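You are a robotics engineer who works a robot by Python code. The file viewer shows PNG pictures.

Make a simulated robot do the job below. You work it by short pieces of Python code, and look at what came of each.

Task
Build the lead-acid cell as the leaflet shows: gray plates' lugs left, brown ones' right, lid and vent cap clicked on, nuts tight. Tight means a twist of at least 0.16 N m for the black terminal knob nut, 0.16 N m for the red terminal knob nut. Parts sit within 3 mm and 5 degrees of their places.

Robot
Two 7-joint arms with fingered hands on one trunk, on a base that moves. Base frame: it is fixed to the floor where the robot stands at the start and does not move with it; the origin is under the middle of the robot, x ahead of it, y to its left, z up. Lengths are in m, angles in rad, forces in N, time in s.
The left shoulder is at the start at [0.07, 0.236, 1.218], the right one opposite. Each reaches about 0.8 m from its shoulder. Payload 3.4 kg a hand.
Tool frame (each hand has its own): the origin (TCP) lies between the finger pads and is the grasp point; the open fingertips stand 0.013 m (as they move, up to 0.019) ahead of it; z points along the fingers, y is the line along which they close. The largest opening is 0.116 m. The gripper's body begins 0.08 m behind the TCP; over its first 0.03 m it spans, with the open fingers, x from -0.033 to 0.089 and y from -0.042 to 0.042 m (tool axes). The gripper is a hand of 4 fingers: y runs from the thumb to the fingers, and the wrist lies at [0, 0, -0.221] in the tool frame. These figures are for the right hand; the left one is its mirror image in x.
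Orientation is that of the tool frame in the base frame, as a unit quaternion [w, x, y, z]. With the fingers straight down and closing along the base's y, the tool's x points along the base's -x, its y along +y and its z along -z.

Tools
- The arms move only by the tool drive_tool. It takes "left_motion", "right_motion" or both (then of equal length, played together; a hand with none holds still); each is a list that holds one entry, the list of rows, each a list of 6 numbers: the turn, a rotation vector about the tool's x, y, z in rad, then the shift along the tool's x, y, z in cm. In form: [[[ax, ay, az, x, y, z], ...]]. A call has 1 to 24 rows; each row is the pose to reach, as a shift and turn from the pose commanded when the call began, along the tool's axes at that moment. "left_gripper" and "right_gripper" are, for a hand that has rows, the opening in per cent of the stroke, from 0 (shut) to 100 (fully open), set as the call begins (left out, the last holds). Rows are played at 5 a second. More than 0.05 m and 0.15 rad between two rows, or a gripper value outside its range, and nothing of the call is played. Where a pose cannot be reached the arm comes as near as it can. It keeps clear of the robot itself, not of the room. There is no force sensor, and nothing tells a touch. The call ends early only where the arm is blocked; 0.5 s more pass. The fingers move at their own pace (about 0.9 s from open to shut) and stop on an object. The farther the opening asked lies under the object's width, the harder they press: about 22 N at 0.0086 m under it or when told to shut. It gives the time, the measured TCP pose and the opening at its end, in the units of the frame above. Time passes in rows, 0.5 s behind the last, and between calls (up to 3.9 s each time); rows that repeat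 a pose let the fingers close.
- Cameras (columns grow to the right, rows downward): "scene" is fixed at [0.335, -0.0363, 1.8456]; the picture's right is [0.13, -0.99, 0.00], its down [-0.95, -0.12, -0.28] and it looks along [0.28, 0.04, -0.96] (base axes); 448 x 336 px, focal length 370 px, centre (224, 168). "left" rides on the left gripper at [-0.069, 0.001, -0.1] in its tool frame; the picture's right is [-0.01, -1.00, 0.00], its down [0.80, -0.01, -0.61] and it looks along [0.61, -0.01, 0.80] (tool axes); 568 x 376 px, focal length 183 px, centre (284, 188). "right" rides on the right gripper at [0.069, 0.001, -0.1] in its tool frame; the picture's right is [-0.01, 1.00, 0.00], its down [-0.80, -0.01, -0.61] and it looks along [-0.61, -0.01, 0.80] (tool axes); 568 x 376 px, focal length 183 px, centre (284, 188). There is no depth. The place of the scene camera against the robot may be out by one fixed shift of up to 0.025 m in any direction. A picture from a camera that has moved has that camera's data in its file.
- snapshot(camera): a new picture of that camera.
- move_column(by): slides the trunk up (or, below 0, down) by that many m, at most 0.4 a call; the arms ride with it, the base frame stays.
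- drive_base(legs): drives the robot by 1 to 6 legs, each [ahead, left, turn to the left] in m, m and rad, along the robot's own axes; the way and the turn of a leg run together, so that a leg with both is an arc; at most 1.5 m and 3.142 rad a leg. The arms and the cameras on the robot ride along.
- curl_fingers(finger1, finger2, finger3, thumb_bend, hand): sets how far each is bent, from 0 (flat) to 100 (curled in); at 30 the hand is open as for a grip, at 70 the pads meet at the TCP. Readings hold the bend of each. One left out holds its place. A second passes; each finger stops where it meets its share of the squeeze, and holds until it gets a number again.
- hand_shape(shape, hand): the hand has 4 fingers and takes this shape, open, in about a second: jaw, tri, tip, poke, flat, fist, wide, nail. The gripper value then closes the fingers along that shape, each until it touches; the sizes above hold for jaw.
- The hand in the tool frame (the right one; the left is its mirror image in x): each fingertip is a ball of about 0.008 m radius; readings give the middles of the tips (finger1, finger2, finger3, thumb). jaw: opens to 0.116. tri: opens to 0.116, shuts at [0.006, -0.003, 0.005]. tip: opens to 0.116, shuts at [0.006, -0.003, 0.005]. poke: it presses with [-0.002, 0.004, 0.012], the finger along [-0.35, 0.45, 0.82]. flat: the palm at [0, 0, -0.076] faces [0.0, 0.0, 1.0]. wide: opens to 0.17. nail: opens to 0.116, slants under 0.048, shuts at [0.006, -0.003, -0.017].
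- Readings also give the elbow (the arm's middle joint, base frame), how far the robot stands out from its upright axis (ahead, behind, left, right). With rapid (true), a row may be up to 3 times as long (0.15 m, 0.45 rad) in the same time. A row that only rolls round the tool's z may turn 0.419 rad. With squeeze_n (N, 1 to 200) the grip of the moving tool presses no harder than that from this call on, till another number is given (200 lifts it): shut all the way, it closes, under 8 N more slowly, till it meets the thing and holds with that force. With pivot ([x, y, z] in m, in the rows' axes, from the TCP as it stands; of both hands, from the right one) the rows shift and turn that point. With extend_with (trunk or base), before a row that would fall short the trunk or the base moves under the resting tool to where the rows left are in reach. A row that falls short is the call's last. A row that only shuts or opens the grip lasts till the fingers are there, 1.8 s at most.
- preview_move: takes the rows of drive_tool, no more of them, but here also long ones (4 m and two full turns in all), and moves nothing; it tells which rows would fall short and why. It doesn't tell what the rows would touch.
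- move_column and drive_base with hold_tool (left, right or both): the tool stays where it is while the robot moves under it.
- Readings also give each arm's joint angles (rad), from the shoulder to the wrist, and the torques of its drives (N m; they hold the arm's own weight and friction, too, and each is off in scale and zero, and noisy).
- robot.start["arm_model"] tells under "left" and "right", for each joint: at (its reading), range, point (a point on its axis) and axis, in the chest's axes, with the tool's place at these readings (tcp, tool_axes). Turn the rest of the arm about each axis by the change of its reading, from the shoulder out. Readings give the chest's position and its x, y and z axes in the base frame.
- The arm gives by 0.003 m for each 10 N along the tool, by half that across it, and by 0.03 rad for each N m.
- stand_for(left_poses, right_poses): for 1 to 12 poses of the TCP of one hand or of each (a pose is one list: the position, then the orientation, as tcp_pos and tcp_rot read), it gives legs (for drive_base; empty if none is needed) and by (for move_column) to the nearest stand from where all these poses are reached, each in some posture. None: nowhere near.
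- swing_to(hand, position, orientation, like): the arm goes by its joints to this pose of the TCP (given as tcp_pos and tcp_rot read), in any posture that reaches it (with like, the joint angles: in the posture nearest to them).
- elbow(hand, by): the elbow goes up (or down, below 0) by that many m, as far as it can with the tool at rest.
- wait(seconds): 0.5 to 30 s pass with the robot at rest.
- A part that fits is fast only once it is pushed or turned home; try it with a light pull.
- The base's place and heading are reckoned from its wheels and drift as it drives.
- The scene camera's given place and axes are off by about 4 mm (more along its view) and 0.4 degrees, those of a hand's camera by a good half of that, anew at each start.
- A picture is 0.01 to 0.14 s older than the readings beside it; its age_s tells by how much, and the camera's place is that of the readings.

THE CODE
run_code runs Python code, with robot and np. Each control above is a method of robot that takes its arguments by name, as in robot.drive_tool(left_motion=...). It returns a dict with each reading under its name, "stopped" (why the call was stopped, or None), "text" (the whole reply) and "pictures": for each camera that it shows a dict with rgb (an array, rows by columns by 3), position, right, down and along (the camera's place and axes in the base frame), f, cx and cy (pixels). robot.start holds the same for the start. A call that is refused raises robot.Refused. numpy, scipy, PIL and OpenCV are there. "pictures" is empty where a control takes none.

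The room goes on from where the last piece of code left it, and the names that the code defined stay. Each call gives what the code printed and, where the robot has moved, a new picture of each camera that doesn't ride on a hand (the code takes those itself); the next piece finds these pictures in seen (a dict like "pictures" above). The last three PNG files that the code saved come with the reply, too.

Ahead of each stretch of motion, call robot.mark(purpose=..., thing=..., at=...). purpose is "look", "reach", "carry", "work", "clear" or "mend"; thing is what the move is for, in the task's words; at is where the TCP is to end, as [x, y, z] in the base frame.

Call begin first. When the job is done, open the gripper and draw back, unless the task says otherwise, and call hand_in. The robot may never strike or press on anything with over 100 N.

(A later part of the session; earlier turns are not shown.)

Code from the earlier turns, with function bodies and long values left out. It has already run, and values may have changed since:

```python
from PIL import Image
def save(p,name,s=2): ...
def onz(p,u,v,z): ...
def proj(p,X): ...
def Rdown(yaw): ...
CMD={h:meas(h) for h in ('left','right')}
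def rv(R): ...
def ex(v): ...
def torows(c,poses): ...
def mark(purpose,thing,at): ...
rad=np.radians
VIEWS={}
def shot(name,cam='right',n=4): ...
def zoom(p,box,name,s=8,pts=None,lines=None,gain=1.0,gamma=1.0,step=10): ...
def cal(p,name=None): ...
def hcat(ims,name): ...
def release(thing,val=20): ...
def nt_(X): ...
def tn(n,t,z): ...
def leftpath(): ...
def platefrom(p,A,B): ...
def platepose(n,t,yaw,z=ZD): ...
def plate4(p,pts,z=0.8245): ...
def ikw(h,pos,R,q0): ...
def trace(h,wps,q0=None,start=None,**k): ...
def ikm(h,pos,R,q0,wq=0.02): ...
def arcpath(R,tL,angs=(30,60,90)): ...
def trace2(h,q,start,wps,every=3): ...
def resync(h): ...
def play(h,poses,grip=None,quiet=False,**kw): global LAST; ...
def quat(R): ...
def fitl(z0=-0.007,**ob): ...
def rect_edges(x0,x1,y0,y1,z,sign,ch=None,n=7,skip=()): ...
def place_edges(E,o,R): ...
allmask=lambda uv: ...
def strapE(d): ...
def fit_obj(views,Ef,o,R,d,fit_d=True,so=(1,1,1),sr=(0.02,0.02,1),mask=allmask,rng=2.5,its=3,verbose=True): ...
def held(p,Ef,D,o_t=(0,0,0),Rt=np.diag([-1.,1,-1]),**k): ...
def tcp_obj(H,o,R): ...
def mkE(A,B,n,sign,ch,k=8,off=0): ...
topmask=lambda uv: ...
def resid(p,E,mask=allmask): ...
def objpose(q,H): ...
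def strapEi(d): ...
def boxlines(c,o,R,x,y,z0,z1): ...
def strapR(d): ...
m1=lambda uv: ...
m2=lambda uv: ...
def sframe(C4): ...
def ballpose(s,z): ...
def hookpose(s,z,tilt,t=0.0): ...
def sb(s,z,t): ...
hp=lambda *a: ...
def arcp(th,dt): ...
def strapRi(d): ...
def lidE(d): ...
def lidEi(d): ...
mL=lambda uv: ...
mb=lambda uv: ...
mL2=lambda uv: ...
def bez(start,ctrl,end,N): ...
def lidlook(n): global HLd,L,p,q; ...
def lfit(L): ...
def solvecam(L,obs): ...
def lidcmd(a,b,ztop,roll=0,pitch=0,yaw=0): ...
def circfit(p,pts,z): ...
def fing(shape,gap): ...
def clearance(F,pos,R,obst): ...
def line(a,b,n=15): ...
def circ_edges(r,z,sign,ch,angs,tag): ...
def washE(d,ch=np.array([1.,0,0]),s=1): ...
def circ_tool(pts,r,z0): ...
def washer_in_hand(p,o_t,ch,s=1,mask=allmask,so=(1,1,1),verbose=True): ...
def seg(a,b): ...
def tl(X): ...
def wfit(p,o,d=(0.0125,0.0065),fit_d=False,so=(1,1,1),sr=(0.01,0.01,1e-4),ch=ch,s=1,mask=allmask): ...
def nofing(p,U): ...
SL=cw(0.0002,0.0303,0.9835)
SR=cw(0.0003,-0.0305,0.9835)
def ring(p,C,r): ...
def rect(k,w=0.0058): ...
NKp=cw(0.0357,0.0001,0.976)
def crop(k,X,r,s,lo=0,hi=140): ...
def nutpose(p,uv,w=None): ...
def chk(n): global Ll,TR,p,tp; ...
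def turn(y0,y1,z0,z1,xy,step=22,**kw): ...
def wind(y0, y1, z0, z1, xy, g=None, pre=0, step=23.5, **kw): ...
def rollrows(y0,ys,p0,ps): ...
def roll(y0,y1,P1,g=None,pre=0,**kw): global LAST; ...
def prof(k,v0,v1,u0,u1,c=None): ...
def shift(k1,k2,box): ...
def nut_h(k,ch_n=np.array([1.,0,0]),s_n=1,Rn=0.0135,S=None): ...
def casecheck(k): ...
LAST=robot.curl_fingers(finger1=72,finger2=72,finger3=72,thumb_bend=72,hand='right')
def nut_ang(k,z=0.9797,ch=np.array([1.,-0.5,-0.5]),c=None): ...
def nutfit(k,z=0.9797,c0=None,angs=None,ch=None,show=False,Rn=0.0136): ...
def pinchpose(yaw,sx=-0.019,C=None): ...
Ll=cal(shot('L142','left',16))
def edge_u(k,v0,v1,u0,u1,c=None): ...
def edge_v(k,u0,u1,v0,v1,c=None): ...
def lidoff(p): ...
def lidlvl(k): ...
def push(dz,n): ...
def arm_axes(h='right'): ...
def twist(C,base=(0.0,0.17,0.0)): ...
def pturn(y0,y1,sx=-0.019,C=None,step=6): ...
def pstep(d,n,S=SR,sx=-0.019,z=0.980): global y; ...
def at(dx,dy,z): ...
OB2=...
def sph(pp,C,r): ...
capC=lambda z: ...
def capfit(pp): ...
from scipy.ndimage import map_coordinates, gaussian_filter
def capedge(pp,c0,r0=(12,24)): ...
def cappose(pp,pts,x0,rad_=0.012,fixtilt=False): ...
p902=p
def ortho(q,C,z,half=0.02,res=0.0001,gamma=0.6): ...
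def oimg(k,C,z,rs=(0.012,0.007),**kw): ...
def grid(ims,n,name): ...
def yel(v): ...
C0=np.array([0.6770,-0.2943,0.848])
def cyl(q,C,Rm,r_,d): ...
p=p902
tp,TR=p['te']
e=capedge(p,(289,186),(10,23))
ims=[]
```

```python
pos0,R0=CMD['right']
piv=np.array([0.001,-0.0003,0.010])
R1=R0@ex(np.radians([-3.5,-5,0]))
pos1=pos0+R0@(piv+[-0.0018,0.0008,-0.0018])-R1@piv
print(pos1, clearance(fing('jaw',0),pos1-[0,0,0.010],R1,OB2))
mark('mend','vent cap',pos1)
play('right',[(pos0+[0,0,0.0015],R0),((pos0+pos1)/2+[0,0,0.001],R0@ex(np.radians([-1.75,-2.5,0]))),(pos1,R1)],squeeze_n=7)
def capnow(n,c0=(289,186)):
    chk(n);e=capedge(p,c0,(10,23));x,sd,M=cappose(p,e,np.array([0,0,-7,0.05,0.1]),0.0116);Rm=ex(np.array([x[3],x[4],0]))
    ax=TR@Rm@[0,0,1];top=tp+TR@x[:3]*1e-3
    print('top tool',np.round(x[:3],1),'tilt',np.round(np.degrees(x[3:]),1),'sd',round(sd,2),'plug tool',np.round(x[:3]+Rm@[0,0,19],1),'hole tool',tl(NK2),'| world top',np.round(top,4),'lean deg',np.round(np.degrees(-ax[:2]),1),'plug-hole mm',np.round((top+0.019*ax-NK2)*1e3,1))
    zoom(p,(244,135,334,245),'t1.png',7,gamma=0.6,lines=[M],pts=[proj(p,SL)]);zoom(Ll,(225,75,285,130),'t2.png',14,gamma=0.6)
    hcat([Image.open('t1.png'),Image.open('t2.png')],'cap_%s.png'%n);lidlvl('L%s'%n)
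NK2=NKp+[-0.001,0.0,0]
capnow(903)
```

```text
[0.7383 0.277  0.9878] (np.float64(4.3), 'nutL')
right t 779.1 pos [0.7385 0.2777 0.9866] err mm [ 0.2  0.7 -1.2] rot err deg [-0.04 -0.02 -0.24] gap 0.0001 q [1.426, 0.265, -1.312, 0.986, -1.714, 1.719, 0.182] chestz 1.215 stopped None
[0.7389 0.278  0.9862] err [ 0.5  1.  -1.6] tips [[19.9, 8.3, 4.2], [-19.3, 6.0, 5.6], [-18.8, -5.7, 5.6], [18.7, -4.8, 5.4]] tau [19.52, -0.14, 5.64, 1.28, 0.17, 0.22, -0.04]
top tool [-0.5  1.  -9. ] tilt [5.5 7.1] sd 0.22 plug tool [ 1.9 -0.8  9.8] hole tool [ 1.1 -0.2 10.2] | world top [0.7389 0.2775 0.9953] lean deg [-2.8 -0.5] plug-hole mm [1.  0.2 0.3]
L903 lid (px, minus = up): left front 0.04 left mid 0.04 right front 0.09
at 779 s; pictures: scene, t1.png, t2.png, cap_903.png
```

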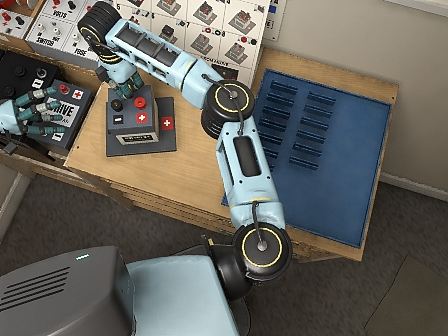

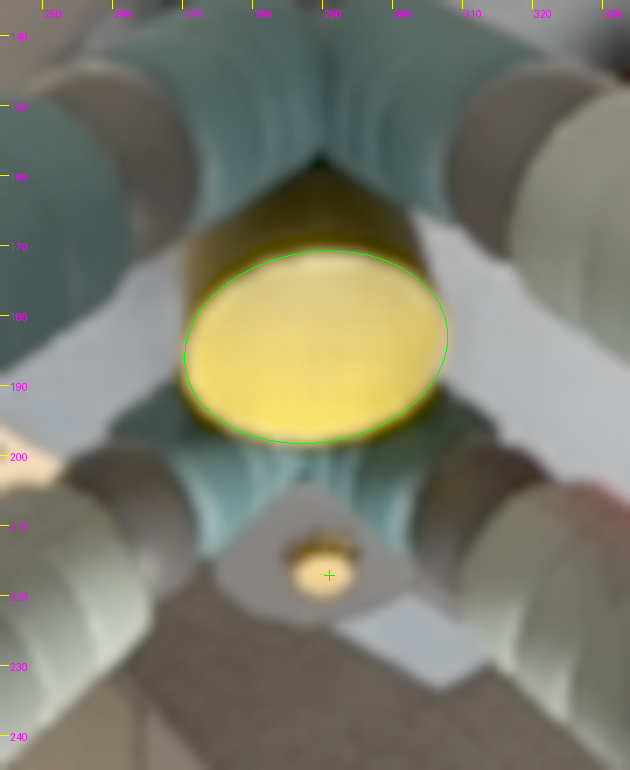

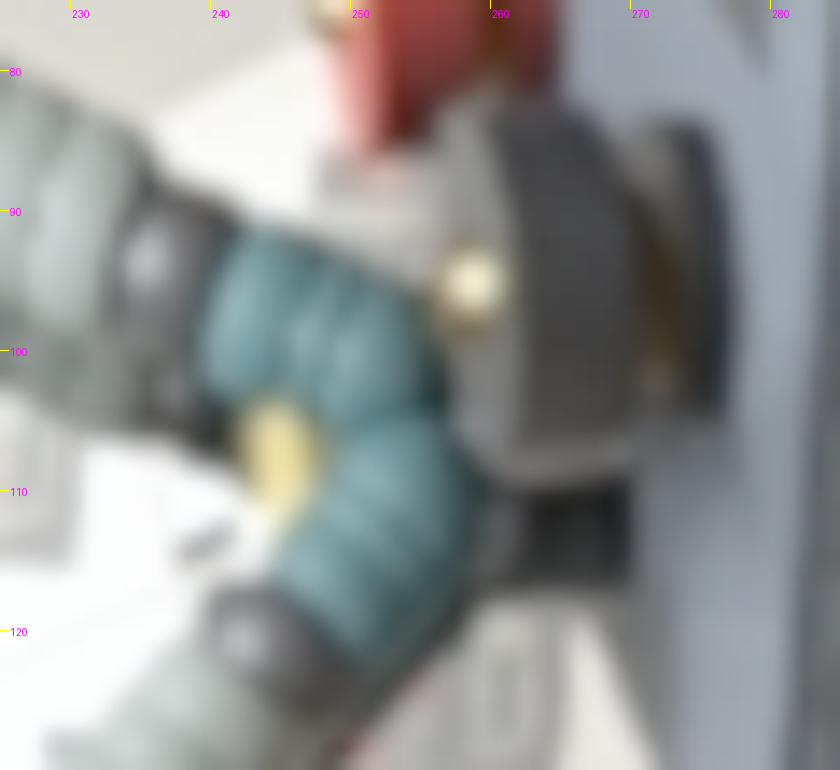

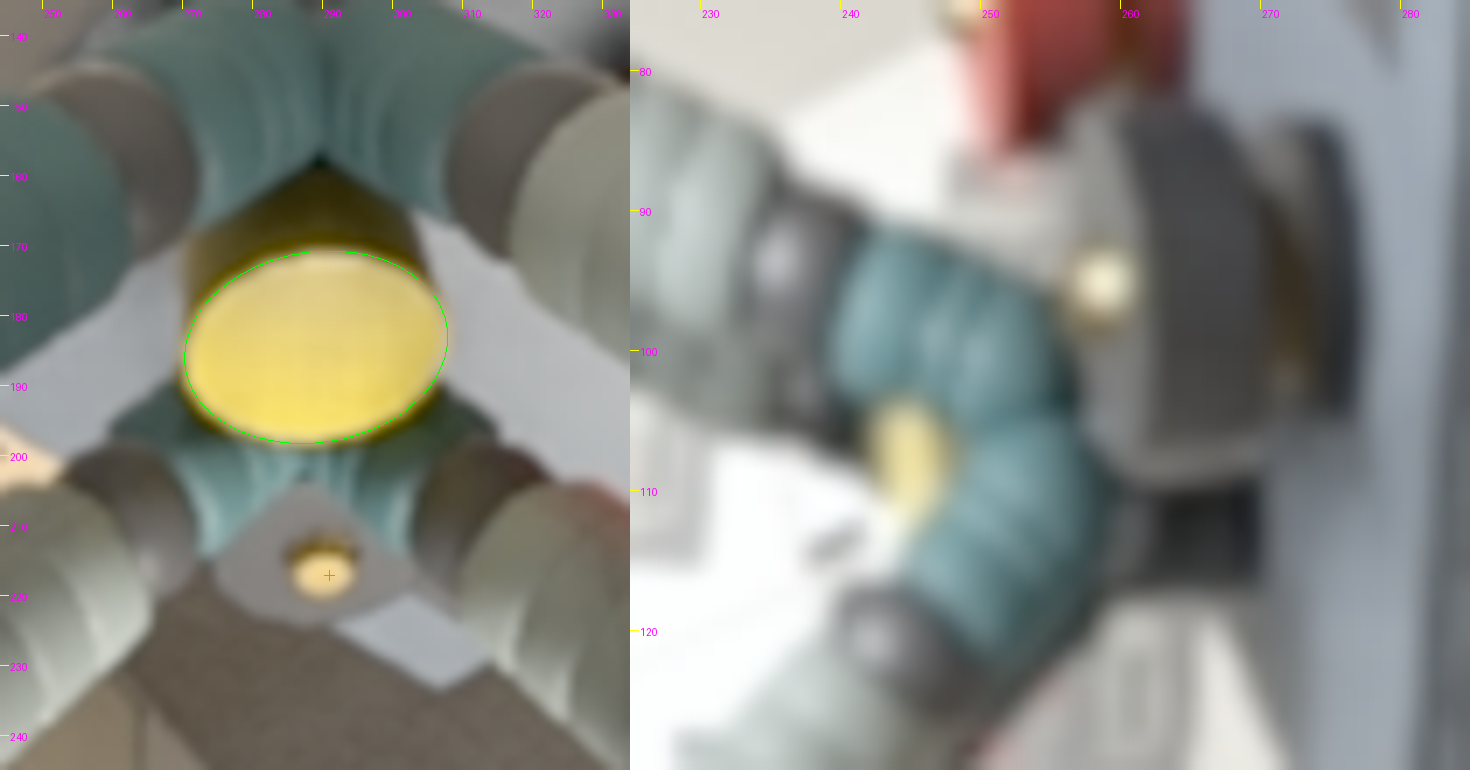

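```python
pos1,R1=CMD['right']
a_=pos1+[0,0,0.0018];b_=pos1+[-0.0011,-0.0001,0.0018];c_=np.r_[b_[:2],0.9832]
mark('mend','vent cap',c_)
play('right',[(a_,R1),(b_,R1),(b_*0.75+c_*0.25,R1),(b_*0.5+c_*0.5,R1),(b_*0.25+c_*0.75,R1),(c_,R1)],squeeze_n=7)
def capnow(n,c0=(289,186)):
    chk(n);e=capedge(p,c0,(10,23));x,sd,M=cappose(p,e,np.array([0,0,-7,0.05,0.1]),0.0116);Rm=ex(np.array([x[3],x[4],0]))
    ax=TR@Rm@[0,0,1];top=tp+TR@x[:3]*1e-3
    print('top tool',np.round(x[:3],1),'tilt',np.round(np.degrees(x[3:]),1),'sd',round(sd,2),'plug tool',np.round(x[:3]+Rm@[0,0,19],1),'hole tool',tl(NK2),'| world top',np.round(top,4),'lean deg',np.round(np.degrees(-ax[:2]),1),'plug-hole mm',np.round((top+0.019*ax-NK2)*1e3,1))
    zoom(p,(244,135,334,245),'t1.jpg',7,gamma=0.6,lines=[M],pts=[proj(p,SL)]);zoom(Ll,(225,75,285,130),'t2.jpg',14,gamma=0.6)
    hcat([Image.open('t1.jpg'),Image.open('t2.jpg')],'cap_%s.png'%n);lidlvl('L%s'%n)
capnow(904)
```

```text
right t 780.8 pos [0.7381 0.2776 0.9817] err mm [ 0.9  0.7 -1.5] rot err deg [-0.04 -0.02 -0.24] gap 0.0001 q [1.421, 0.264, -1.316, 0.986, -1.717, 1.71, 0.182] chestz 1.215 stopped None
[0.7391 0.2781 0.9817] err [ 1.9  1.2 -1.5] tips [[19.9, 8.3, 4.2], [-19.3, 6.0, 5.6], [-18.7, -5.7, 3.9], [18.9, -4.2, 4.8]] tau [18.69, 0.23, 5.29, 1.82, 0.16, 0.17, 0.0]
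top tool [  0.1   0.9 -10.1] tilt [4.2 3.3] sd 0.27 plug tool [ 1.2 -0.5  8.8] hole tool [0.5 0.3 5.7] | world top [0.7398 0.2774 0.9918] lean deg [ 1.1 -1.4] plug-hole mm [ 0.7  0.3 -3.2]
L904 lid (px, minus = up): left front -0.06 left mid -0.05 right front 0.04
at 781 s; pictures: scene, cap_904.png
```

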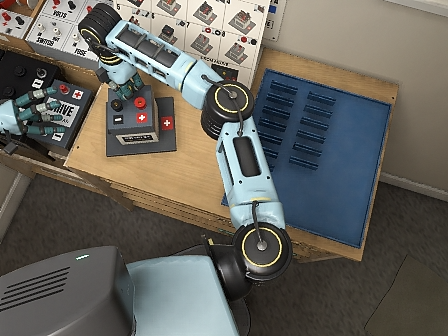

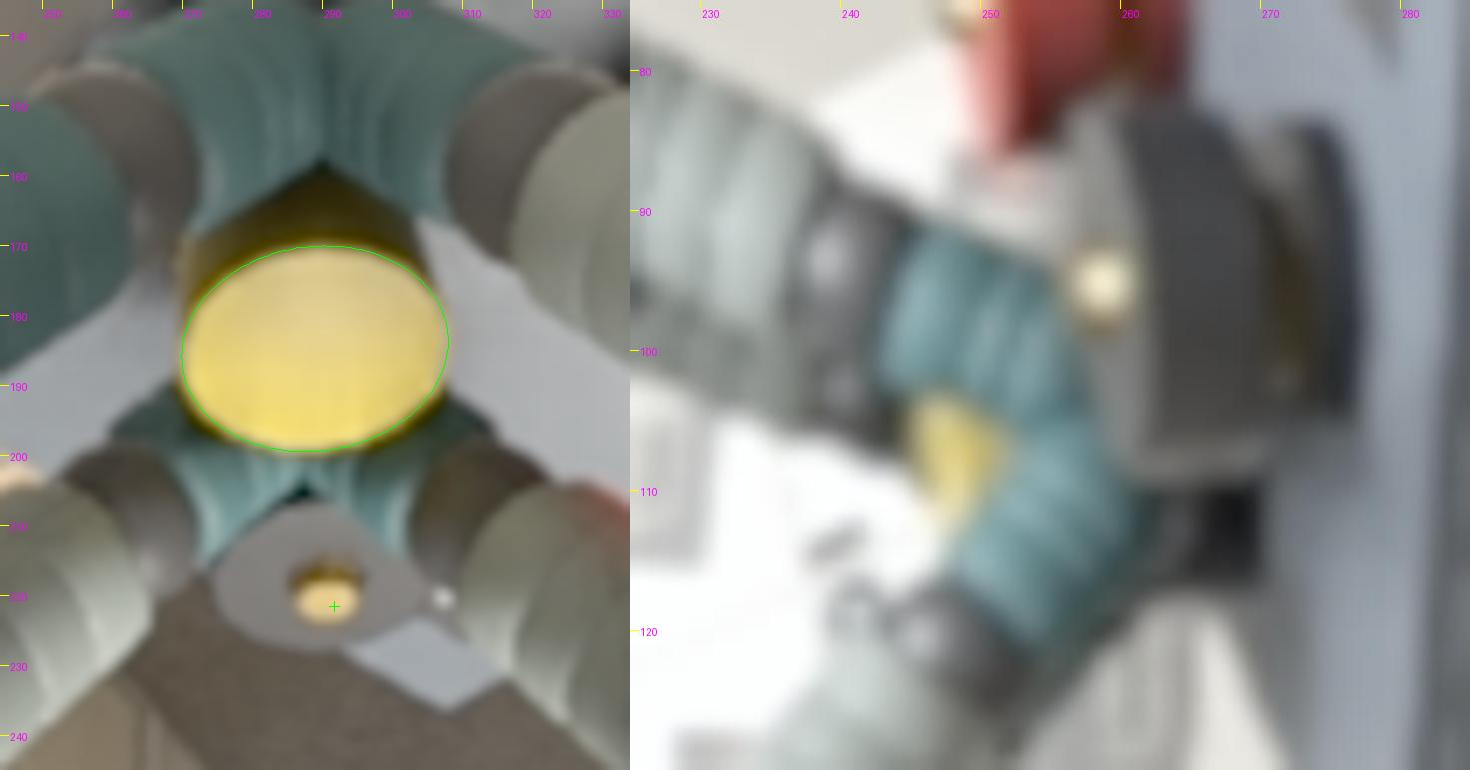

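```python
pos1,R1=CMD['right']
CC=np.array([0.7394,0.2775,0.990])   # cap axis as the right camera sees it
off=np.array([0.0009,0.0009,-0.001])
for yaw in (149,158,166,174):
    pe,Re=pinchpose(yaw,-0.019,CC)
    dv=rv(R1.T@Re);pth=[]
    for t in np.linspace(0,1,9):
        Rt=R1@ex(dv*t);c=np.r_[CC[:2],tp[2]+(CC[2]-tp[2])*min(1,t*1.6)];sx=-0.019*t
        pth.append((c-Rt@[sx,0,0],Rt))
    print(yaw,[clearance(fing('jaw',31),q,R_,OB2)[0] for q,R_ in pth],'seated',clearance(fing('jaw',22),pe-[0,0,0.005],Re,OB2),np.round(pe,4))
print(LAST["right joints allow a turn about the tool's z of"])
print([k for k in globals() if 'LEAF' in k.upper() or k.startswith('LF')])
# leaflet distance: triangulate from scene + left pictures is not needed if the camera stays short of its foot
pe,Re=pinchpose(166,-0.019,CC);print('camera outer',np.round(pe+Re@[0.10,0,-0.10],3),'now',np.round(tp+TR@[0.10,0,-0.10],3))
```

```text
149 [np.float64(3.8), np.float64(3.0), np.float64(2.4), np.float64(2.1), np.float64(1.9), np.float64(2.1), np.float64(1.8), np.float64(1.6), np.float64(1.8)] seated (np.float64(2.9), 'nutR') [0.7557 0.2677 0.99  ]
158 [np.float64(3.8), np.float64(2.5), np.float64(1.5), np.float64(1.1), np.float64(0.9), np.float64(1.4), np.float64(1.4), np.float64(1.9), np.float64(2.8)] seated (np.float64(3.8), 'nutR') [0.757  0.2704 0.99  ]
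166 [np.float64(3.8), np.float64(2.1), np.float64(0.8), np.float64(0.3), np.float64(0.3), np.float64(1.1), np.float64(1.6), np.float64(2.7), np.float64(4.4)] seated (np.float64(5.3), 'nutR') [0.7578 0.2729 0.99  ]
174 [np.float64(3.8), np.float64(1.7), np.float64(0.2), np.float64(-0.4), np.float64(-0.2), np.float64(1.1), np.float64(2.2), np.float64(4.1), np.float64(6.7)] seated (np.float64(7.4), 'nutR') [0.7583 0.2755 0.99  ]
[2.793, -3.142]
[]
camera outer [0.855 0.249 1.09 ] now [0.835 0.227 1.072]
at 781 s; pictures: none, as the robot has not moved
```

```python
pos1,R1=CMD['right']
pe,Re=pinchpose(166,-0.019,CC);dv=rv(R1.T@Re);pth=[(pos1,R1),(pos1+[0,0,0.001],R1)]
for t,zz in [(0.0,0.988),(0.08,0.993),(0.25,0.996),(0.5,0.9965),(0.75,0.995),(0.93,0.992),(1,0.990)]:
    Rt=R1@ex(dv*t);c=np.r_[CC[:2],zz];pth.append((c-Rt@[-0.019*t,0,0]-off*[1,1,0],Rt))
print([clearance(fing('jaw',32),q+off,R_,OB2)[0] for q,R_ in pth])
mark('reach','vent cap',pe)
play('right',pth,grip=28)
chk(905)
zoom(p,(224,140,354,260),'t1.jpg',7,gamma=0.6,lines=[ring(p,np.r_[CC[:2],0.9918],0.0116),ring(p,np.r_[CC[:2],0.987],0.0116)],pts=[proj(p,SL),proj(p,SR)]);zoom(Ll,(225,75,285,135),'t2.jpg',14,gamma=0.6)
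hcat([Image.open('t1.jpg'),Image.open('t2.jpg')],'cap_905.png');lidlvl('L905');print(tl(CC))
```

```text
[np.float64(4.1), np.float64(4.5), np.float64(5.6), np.float64(6.6), np.float64(6.4), np.float64(5.0), np.float64(3.8), np.float64(3.5), np.float64(3.8)]
right t 783.8 pos [0.7582 0.2731 0.9876] err mm [ 1.3  1.1 -2.4] rot err deg [-0.53  0.41 -0.02] gap 0.032 q [1.447, 0.298, -1.351, 1.037, -1.765, 1.672, -0.106] chestz 1.215 stopped None
[0.7581 0.2737 0.9885] err [ 1.1  1.7 -1.5] tips [[18.9, 23.7, 5.5], [-19.2, 23.6, 4.9], [-19.1, -23.9, 5.3], [19.2, -24.2, 5.3]] tau [19.35, 0.34, 5.24, 1.65, -0.1, 0.14, 0.0]
L905 lid (px, minus = up): left front -0.02 left mid 0.08 right front -0.02
[-19.1   0.8  -1.4]
at 784 s; pictures: scene, cap_905.png
```

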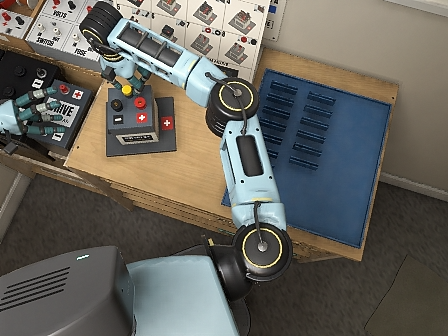

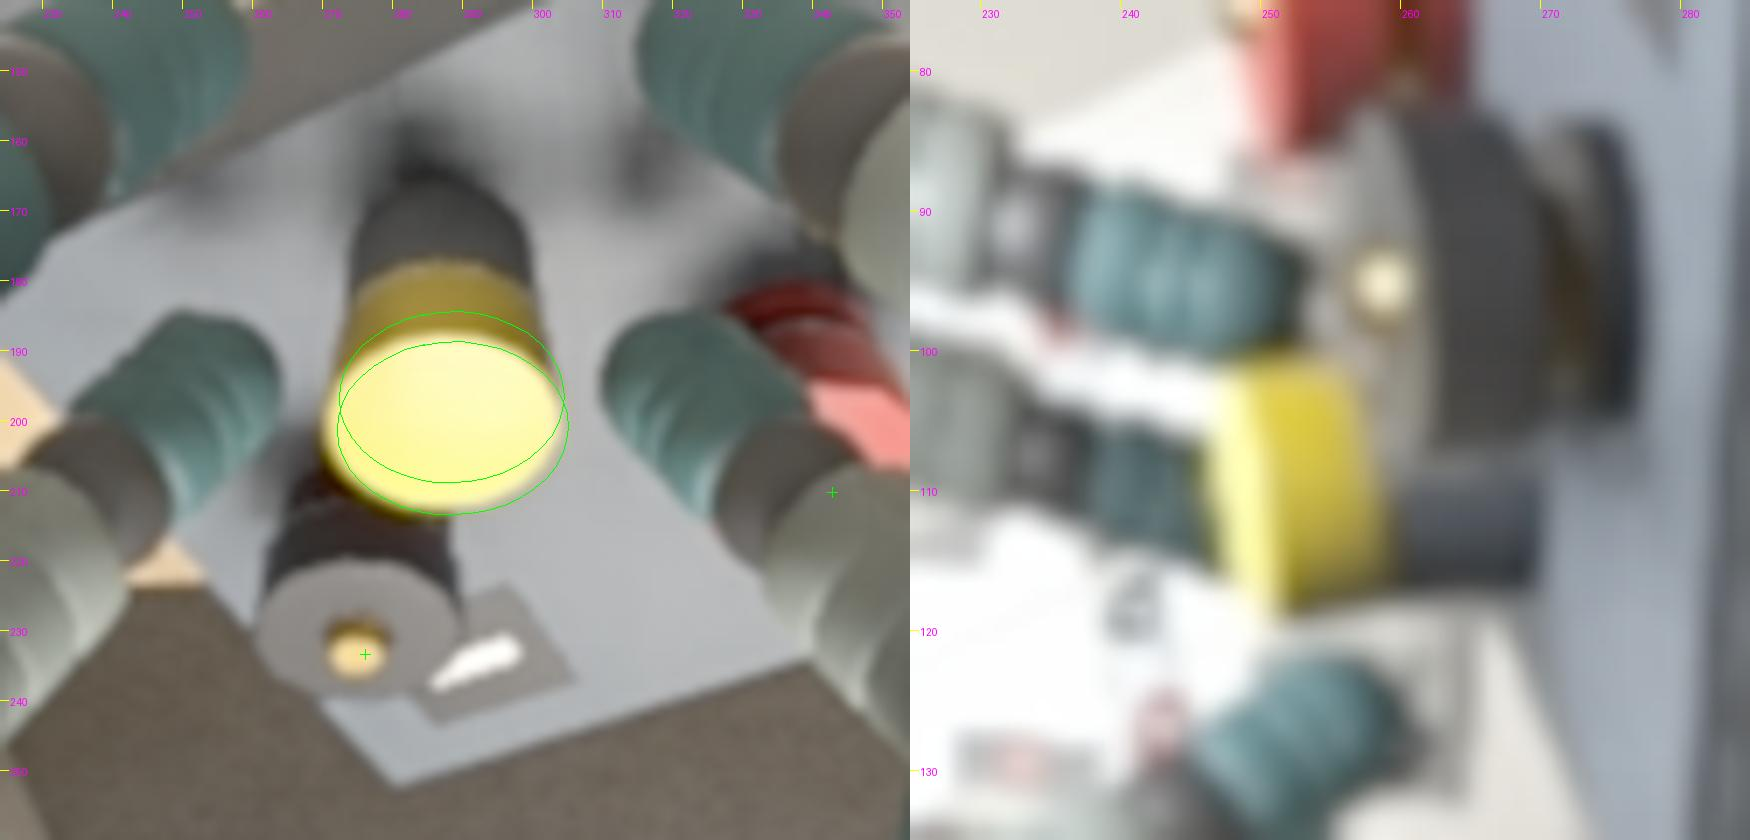

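```python
def capedge2(pp,c0,r0=(8,22)):
    a=np.array(pp['rgb']).astype(float); y=(a[...,0]+a[...,1])/2-a[...,2]*0.3
    pts=[]
    for t in np.linspace(0,2*np.pi,72,endpoint=False):
        rr=np.arange(r0[0],r0[1],0.1); u=c0[0]+rr*np.cos(t); v=c0[1]+rr*np.sin(t)
        s=map_coordinates(y,[v-0.5,u-0.5],order=3); k=np.argmin(np.gradient(s)); pts.append((u[k],v[k]))
    return np.array(pts)
e=capedge2(p,(287,200))
for rr in (0.0116,0.012):
    x,sd,M=cappose(p,e,np.array([-19,0,0,0.01,0.01]),rr);print(rr,np.round(x[:3],1),np.round(np.degrees(x[3:]),1),sd,np.round(tp+TR@x[:3]*1e-3,4))
def capside(k):
    a=np.array(VIEWS[k]['rgb']).astype(float); y=(a[...,0]+a[...,1])/2-a[...,2]
    for v in (104,108,112,116): print(k,v,np.round(y[v,242:264]).astype(int).tolist())
capside('L905')
zoom(Ll,(238,92,276,126),'cap_l905.png',24,gamma=0.7,step=2)
zoom(p,(264,160,310,220),'cap_r905.png',16,gamma=0.7,step=2,lines=[M])
```

```text
0.0116 [-18.   -0.1  -3.4] [2.2 0. ] 0.12498416650198539 [0.7407 0.2782 0.992 ]
0.012 [-20.9  -0.1  -0.1] [2.2 0. ] 0.12498418003179211 [0.7378 0.2788 0.9887]
L905 104 [-3, -2, 1, 11, 33, 70, 107, 137, 153, 161, 161, 157, 147, 126, 92, 52, 24, 13, 11, 10, 7, 4]
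L905 108 [-10, -7, 4, 30, 66, 97, 108, 116, 126, 136, 142, 142, 138, 127, 106, 72, 37, 13, 4, 2, 0, -1]
L905 112 [-11, -10, -5, 9, 38, 75, 105, 120, 126, 123, 118, 112, 107, 99, 89, 73, 48, 22, 4, -4, -6, -7]
L905 116 [-4, -6, -4, 0, 14, 38, 70, 97, 107, 97, 77, 61, 51, 44, 39, 32, 23, 13, 5, 1, -1, -1]
at 784 s; pictures: cap_l905.png, cap_r905.png
```

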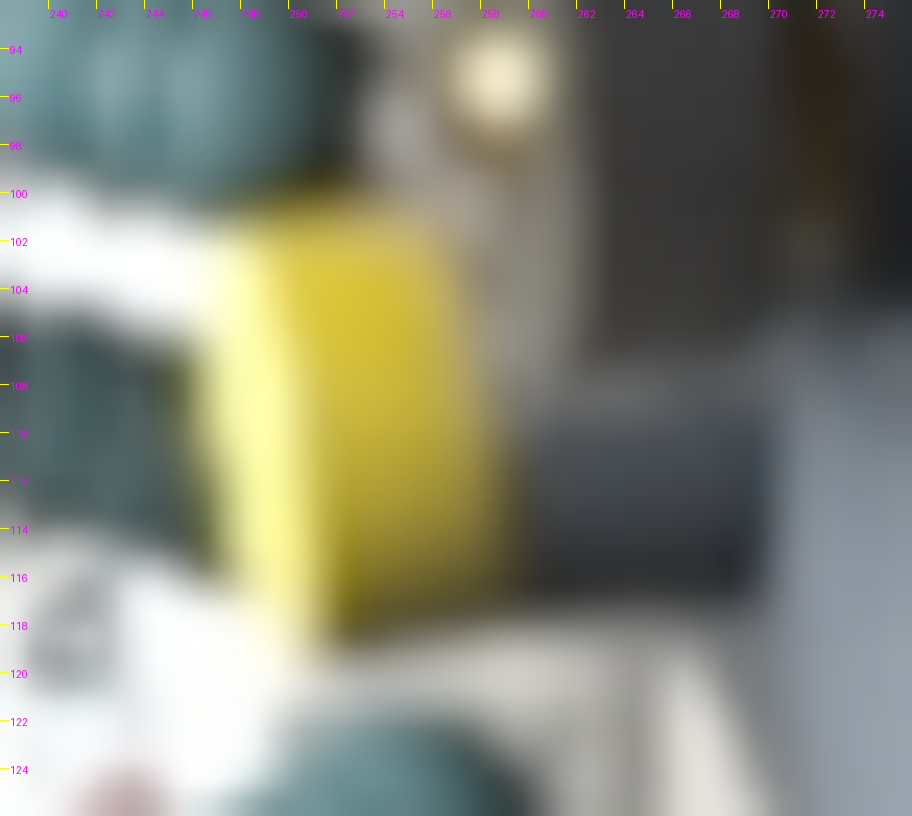

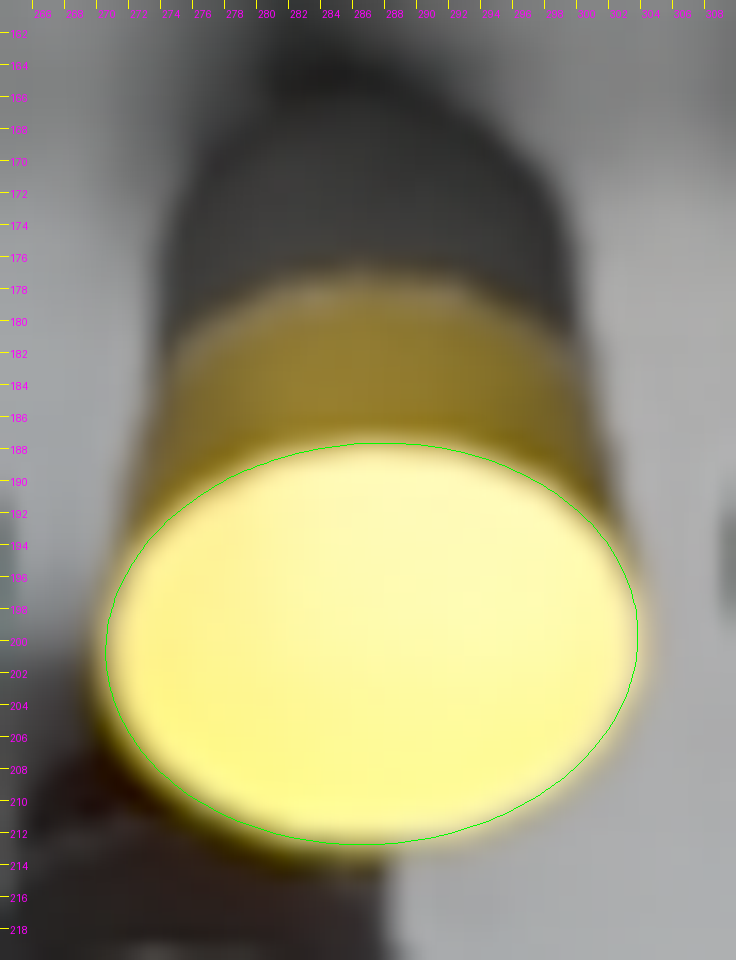

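```python
for uv,z in (((286.5,167.0),0.960),((286.5,177.3),0.977),((287,187.7),0.988),((286.6,212.7),0.988),((287,187.7),0.989),((286.6,212.7),0.989)):
    print(uv,z,tl(onz(p,uv,z)))
print(tl(NK2), tl(onz(p,(274.7,233.6),0.9835)), tl(SL))
```

```text
Traceback (most recent call last):
  File "code345", line 2, in <module>
    print(uv,z,tl(onz(p,uv,z)))
                  ~~~^^^^^^^^
TypeError: onz() missing 1 required positional argument: 'z'
at 784 s; pictures: none, as the robot has not moved
```

```python
for uv,z in (((286.5,167.0),0.960),((286.5,177.3),0.977),((287,187.7),0.988),((286.6,212.7),0.988),((287,187.7),0.989),((286.6,212.7),0.989)):
    print(uv,z,tl(onz(p,*uv,z)))
print(tl(NK2), tl(onz(p,274.7,233.6,0.9835)), tl(SL))
```

```text
(286.5, 167.0) 0.96 [-9.6 -0.6 28.6]
(286.5, 177.3) 0.977 [-8.2 -0.6 11.6]
(287, 187.7) 0.988 [-9.4 -0.3  0.6]
(286.6, 212.7) 0.988 [-33.6  -0.6   0.7]
(287, 187.7) 0.989 [-8.6 -0.3 -0.4]
(286.6, 212.7) 0.989 [-32.6  -0.6  -0.3]
[-19.6   0.8  12.7] [-64.2 -11.1   5.3] [-64.1  -9.8   5.3]
at 784 s; pictures: none, as the robot has not moved
```

```python
pos2,R2=CMD['right']
pos3=pos2+R2@[-0.0013,-0.0003,0]+[0,0,0.0005]
mark('reach','vent cap',pos3)
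play('right',[(pos3,R2)],squeeze_n=200)
play('right',[(pos3,R2)],grip=0,squeeze_n=200)
def capst(n):
    chk(n);a=np.array(Ll['rgb']).astype(float); y=(a[...,0]+a[...,1])/2-a[...,2]
    print('side v110-114',np.round(y[110:114,242:264].mean(0)).astype(int).tolist())
    e=capedge2(p,(287,200));x,sd,M=cappose(p,e,np.array([-19,0,0,0.01,0.01]),0.0119);print('top',np.round(x[:3],1),np.round(np.degrees(x[3:]),1),round(sd,2),np.round(tp+TR@x[:3]*1e-3,4),'px centre',np.round((M.max(0)+M.min(0))/2,2))
    zoom(p,(254,155,324,245),'t1.jpg',9,gamma=0.7,pts=[proj(p,SL)]);zoom(Ll,(235,85,280,130),'t2.jpg',18,gamma=0.7,step=5)
    hcat([Image.open('t1.jpg'),Image.open('t2.jpg')],'cap_%s.png'%n);lidlvl('L%s'%n)
capst(906)
```

```text
right t 784.2 pos [0.7566 0.2733 0.9887] err mm [ 0.9  0.7 -1.8] rot err deg [-0.53  0.41  0.11] gap 0.032 q [1.447, 0.302, -1.351, 1.044, -1.766, 1.674, -0.103] chestz 1.215 stopped None
right t 786.3 pos [0.7564 0.2734 0.9888] err mm [ 0.7  0.8 -1.7] rot err deg [-0.53  0.41  0.11] gap 0.0029 q [1.447, 0.302, -1.351, 1.044, -1.765, 1.674, -0.101] chestz 1.215 stopped None
[0.7576 0.2738 0.9886] err [ 1.9  1.2 -1.9] tips [[18.5, 7.4, 4.1], [-19.1, 15.5, 4.5], [-19.0, -17.6, 3.8], [18.4, -2.7, 4.4]] tau [19.16, 0.41, 5.46, 1.37, -0.02, 0.18, -0.03]
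side v110-114 [0, 1, 4, 14, 38, 75, 109, 126, 126, 121, 115, 110, 105, 97, 84, 63, 37, 13, 0, -5, -6, -6]
top [-21.7  -0.4   1.6] [ 2.1 -2.7] 0.46 [0.7367 0.2794 0.9871] px centre [286.84 199.63]
L906 lid (px, minus = up): left front -0.10 left mid 0.01 right front 0.05
at 786 s; pictures: scene, cap_906.png
```

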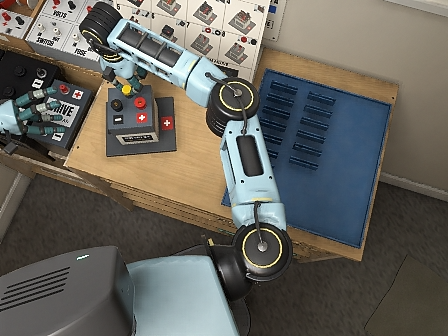

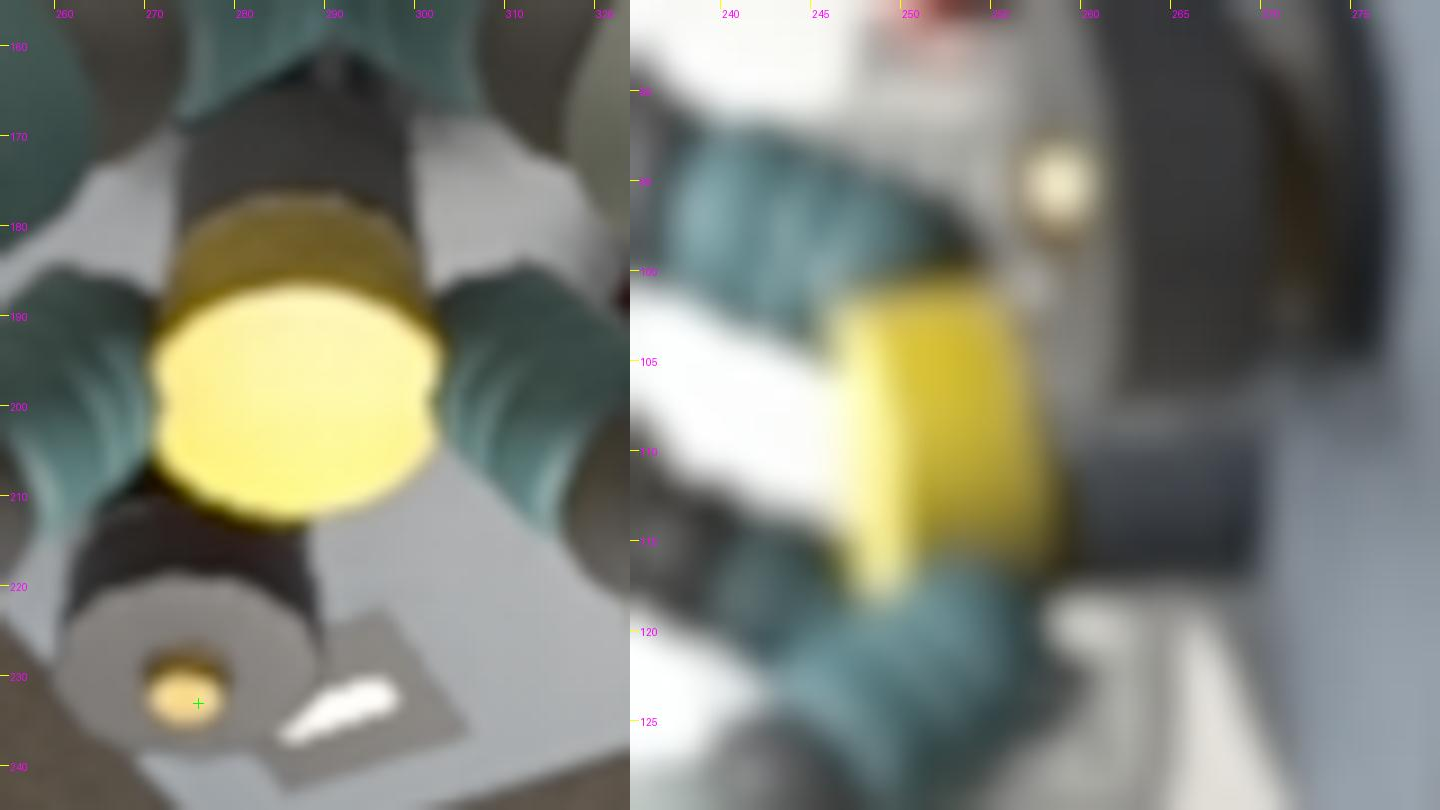

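```python
pos3,R2=CMD['right']
mark('work','vent cap',pos3+[0,0,-0.002])
play('right',[(pos3+[0,0,-d],R2) for d in (0.001,0.0025,0.004,0.0055,0.0065)])
capst(907)
```

```text
right t 787.7 pos [0.7557 0.2728 0.9863] err mm [-0.   0.2  2.3] rot err deg [-0.17  0.48  0.11] gap 0.003 q [1.442, 0.3, -1.351, 1.038, -1.765, 1.667, -0.106] chestz 1.215 stopped None
[0.7561 0.2733 0.9864] err [0.4 0.7 2.4] tips [[18.5, 7.4, 4.1], [-19.1, 15.5, 4.5], [-19.0, -17.6, 3.8], [18.4, -2.7, 4.4]] tau [11.59, -0.49, 3.03, 0.81, 0.11, 0.13, -0.03]
side v110-114 [0, 0, 1, 4, 15, 40, 76, 106, 120, 120, 115, 110, 105, 98, 89, 75, 53, 28, 8, -2, -5, -6]
top [-20.3  -0.6  -0.9] [ 2.2 -1.3] 0.37 [0.7366 0.2787 0.9874] px centre [286.63 200.38]
L907 lid (px, minus = up): left front -0.13 left mid 0.24 right front -0.10
at 788 s; pictures: scene, cap_907.png
```

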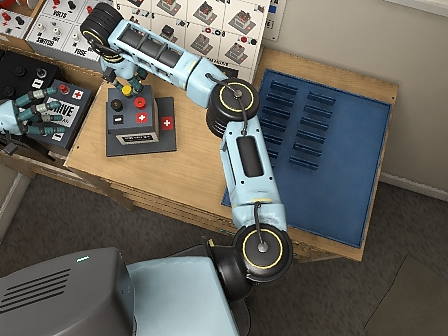

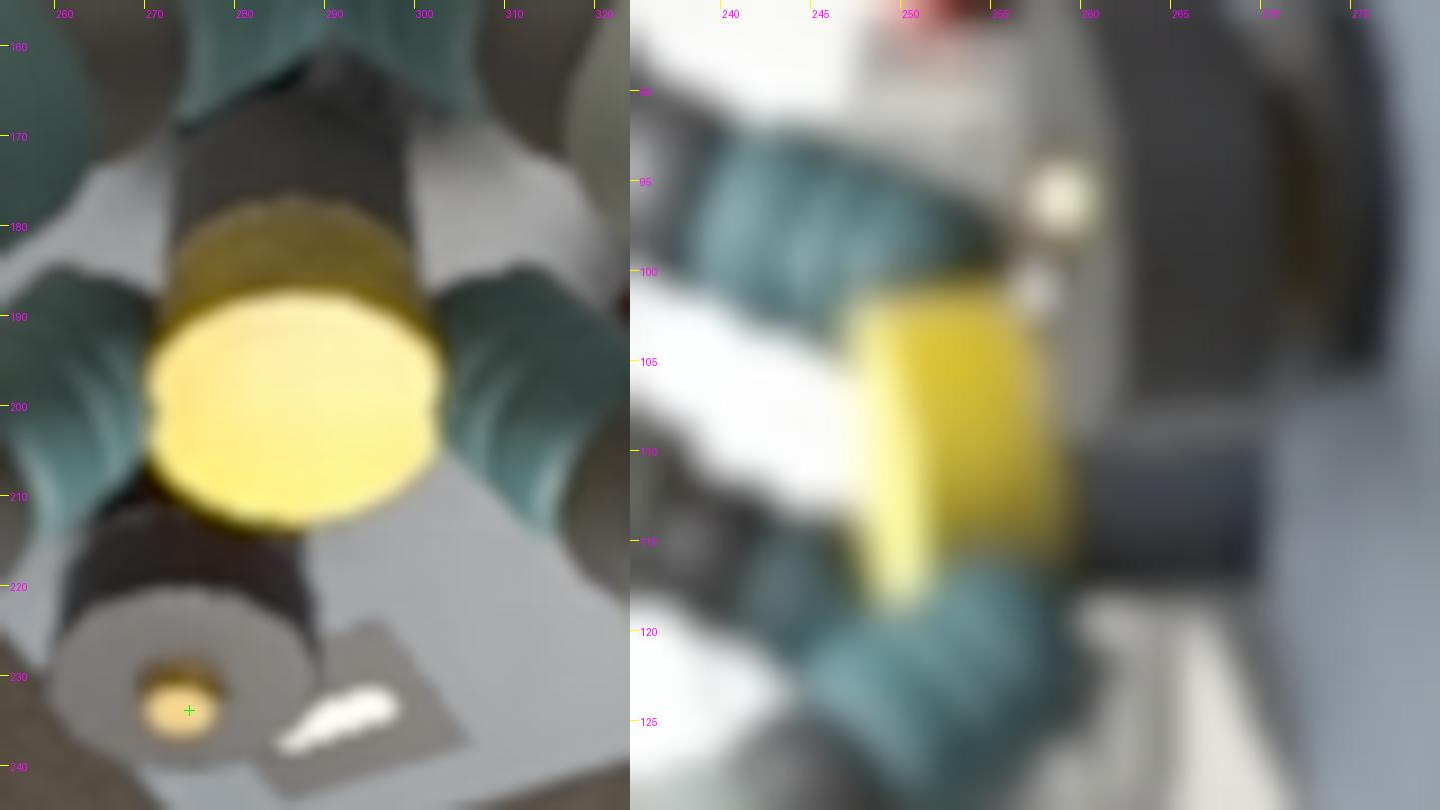

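```python
mark('work','vent cap',pos3+[0,0,-0.002])
play('right',[(pos3+[0,0,-d],R2) for d in (0.008,0.009)])
capst(908)
play('right',[(pos3+[0,0,d],R2) for d in (-0.007,-0.004,-0.0015,0.0003,0.0015)])
capst(909)
```

```text
right t 788.5 pos [0.7565 0.2723 0.9867] err mm [ 0.8 -0.3  5.2] rot err deg [-0.04  0.58 -0.01] gap 0.003 q [1.44, 0.3, -1.351, 1.035, -1.765, 1.663, -0.108] chestz 1.215 stopped None
[0.7571 0.2727 0.9857] err [1.3 0.1 4.2] tips [[18.5, 7.4, 4.1], [-19.1, 15.5, 4.5], [-19.0, -17.6, 3.8], [18.4, -2.7, 4.4]] tau [10.01, -0.89, 2.23, 0.86, 0.28, 0.15, -0.08]
side v110-114 [0, 0, 1, 2, 8, 23, 51, 84, 108, 119, 118, 114, 110, 105, 100, 91, 74, 47, 20, 2, -5, -7]
top [-20.3  -0.6  -1. ] [ 1.9 -1.2] 0.33 [0.7375 0.2782 0.9869] px centre [286.63 200.51]
L908 lid (px, minus = up): left front -0.05 left mid 0.20 right front -0.14
right t 789.6 pos [0.7567 0.2719 0.9874] err mm [ 1.  -0.7 -4.6] rot err deg [-0.41  0.4   0.11] gap 0.0028 q [1.445, 0.305, -1.353, 1.054, -1.766, 1.672, -0.096] chestz 1.2154 stopped None
[0.7573 0.2725 0.9871] err [ 1.5 -0.1 -4.9] tips [[18.5, 7.4, 4.1], [-19.1, 15.5, 4.5], [-19.0, -17.6, 3.8], [18.4, -2.7, 4.4]] tau [23.5, 0.52, 6.92, 2.21, 0.2, 0.31, 0.0]
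side v110-114 [-2, -3, -2, 1, 9, 29, 62, 96, 116, 117, 110, 104, 100, 95, 89, 77, 58, 32, 10, -2, -6, -7]
top [-21.9  -0.4   2.2] [ 2.3 -3. ] 0.57 [0.7361 0.2782 0.985 ] px centre [286.76 199.23]
L909 lid (px, minus = up): left front -0.00 left mid -0.09 right front 0.14
at 790 s; pictures: scene, cap_908.png, cap_909.png
```

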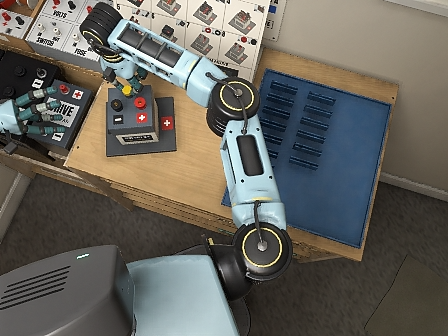

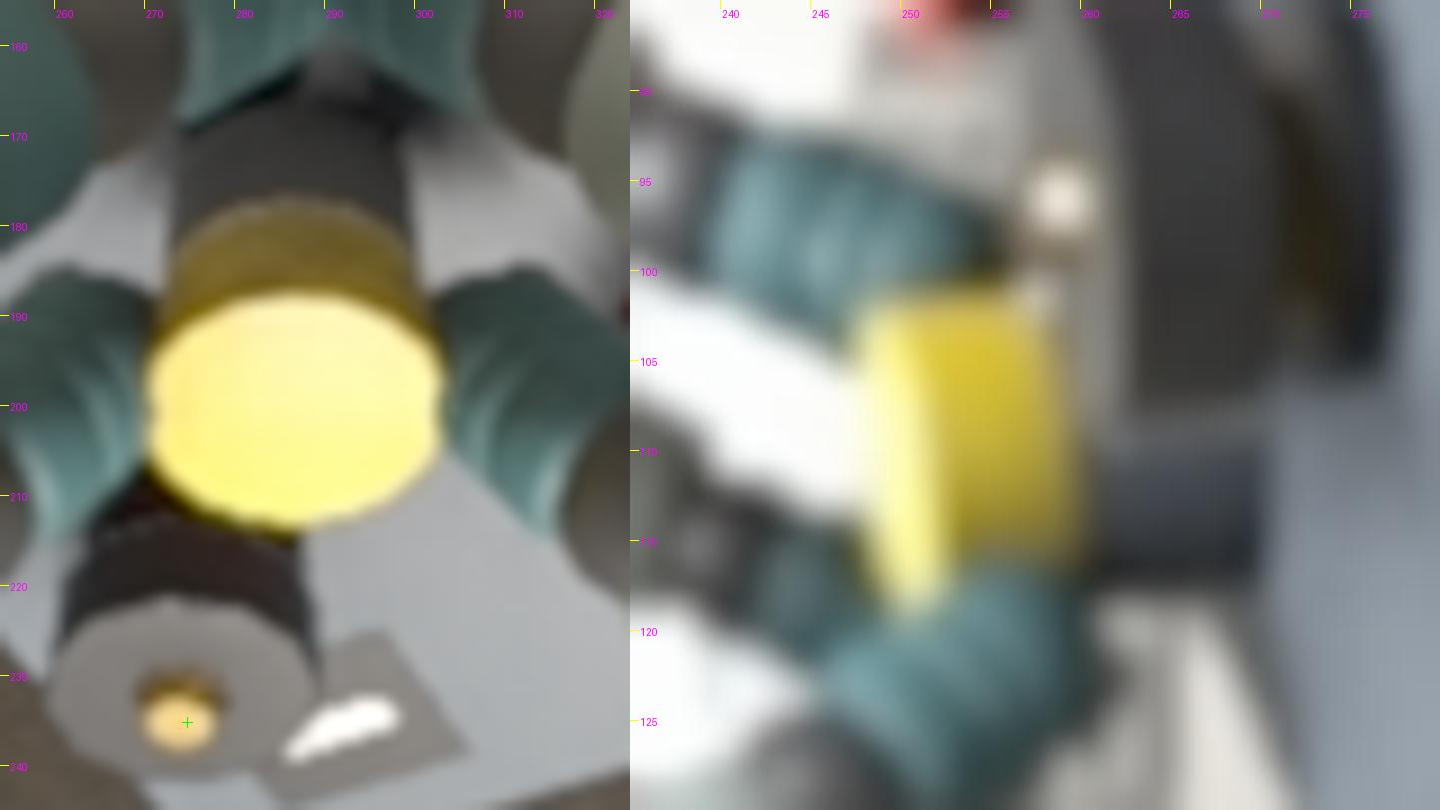

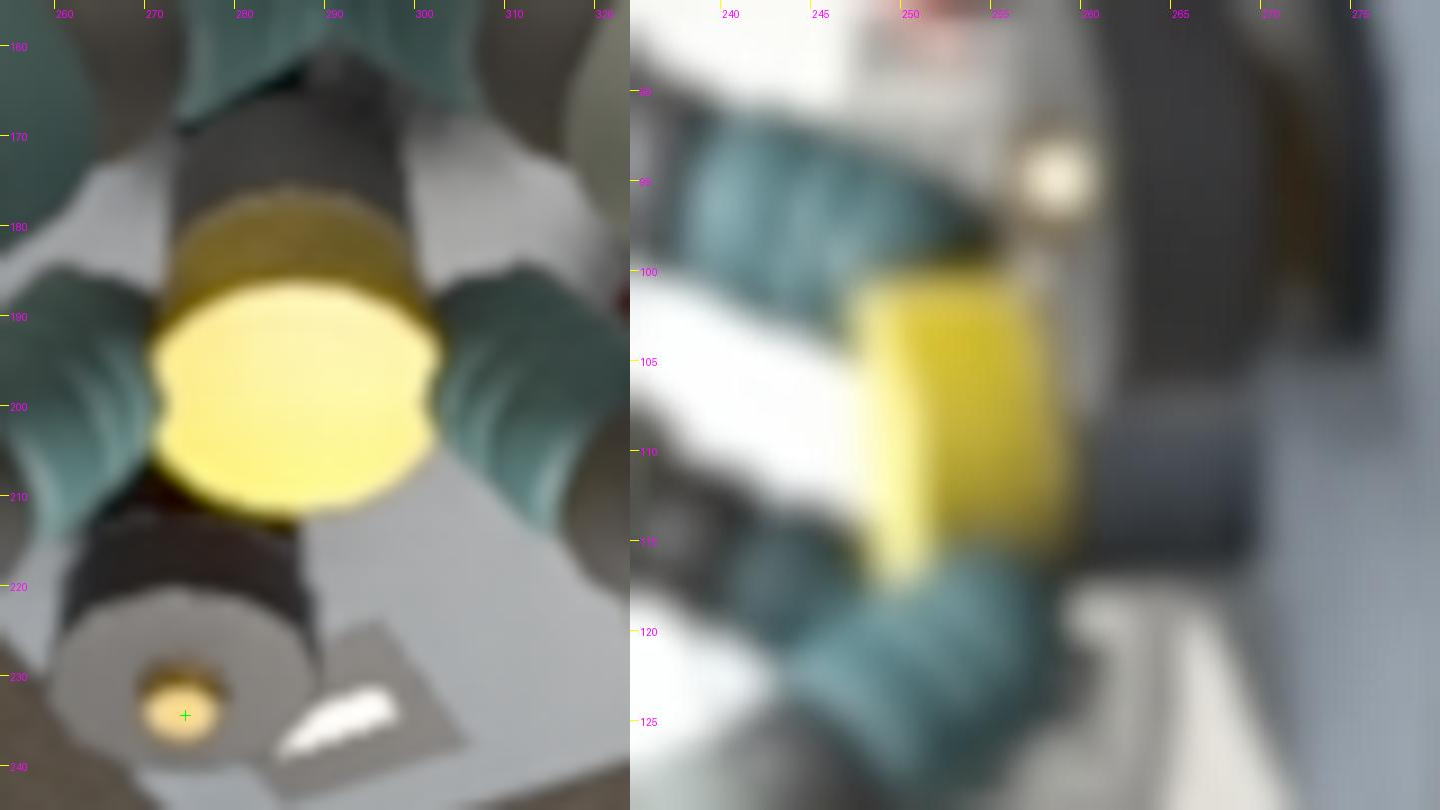

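```python
pn=np.r_[pos3[:2],0.9882]
endR=np.array([0.64,0.02,1.08]);RendR=Rdown(rad(160))
pth=[(pn,R2),(pn+[0,0,0.0005],R2),(pn+[0,0,0.008],R2),(pn+[0,0,0.028],R2)]
pth2=bez(pth[-1],[pn+[0,0,0.085],[0.72,0.20,1.09]],(endR,RendR),13)
print(robot.preview_move(right_motion=[torows(CMD['right'],pth+pth2)])['text'][:200])
mark('clear','vent cap',endR)
play('right',[((pn+CMD['right'][0])/2,R2),(pn,R2)])
print(LAST['right_joint torques'])
play('right',pth,grip=28)
play('right',pth2,grip=100)
Ll=cal(shot('L910','left',16));lidlvl('L910')
a=np.array(Ll['rgb']).astype(float); y=(a[...,0]+a[...,1])/2-a[...,2]
print('side v110-114',np.round(y[110:114,242:264].mean(0)).astype(int).tolist())
zoom(Ll,(230,0,410,170),'fin_l910.png',6,gamma=0.7)
sc=shot('S910','scene',12);zoom(sc,(90,60,190,170),'fin_s910.png',9);save(sc,'fin_s910f.png',2)
```

```text
every row is in reach
right fingertips at the last pose, as now bent (base frame): [[0.655, 0.008, 1.076], [0.617, 0.013, 1.076], [0.628, 0.044, 1.076], [0.659, 0.017, 1.076]]
right t 790.2 pos [0.7568 0.272  0.9871] err mm [ 1.1 -0.6 -1.1] rot err deg [-0.31  0.27  0.11] gap 0.0028 q [1.443, 0.304, -1.354, 1.049, -1.766, 1.669, -0.099] chestz 1.2157 stopped None
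[19.37, -0.51, 5.86, 1.48, 0.16, -0.01, -0.06]
right t 792.3 pos [0.7564 0.273  1.0149] err mm [ 0.7  0.4 -1.3] rot err deg [-0.31  0.27  0.11] gap 0.0318 q [1.491, 0.298, -1.335, 1.045, -1.744, 1.717, -0.096] chestz 1.2156 stopped None
right t 795.9 pos [0.6394 0.0188 1.0798] err mm [-0.6 -1.2 -0.2] rot err deg [-0.21  0.15 -0.39] gap 0.1148 q [1.546, 1.332, -1.248, 2.241, -1.384, 1.808, 0.218] chestz 1.2201 stopped None
L910 lid (px, minus = up): left front -0.09 left mid 0.18 right front 0.26
side v110-114 [-1, 0, 0, 1, 4, 14, 32, 56, 77, 96, 109, 115, 116, 113, 107, 95, 74, 45, 17, 0, -5, -6]
at 796 s; pictures: scene, fin_l910.png, fin_s910.png, fin_s910f.png
```

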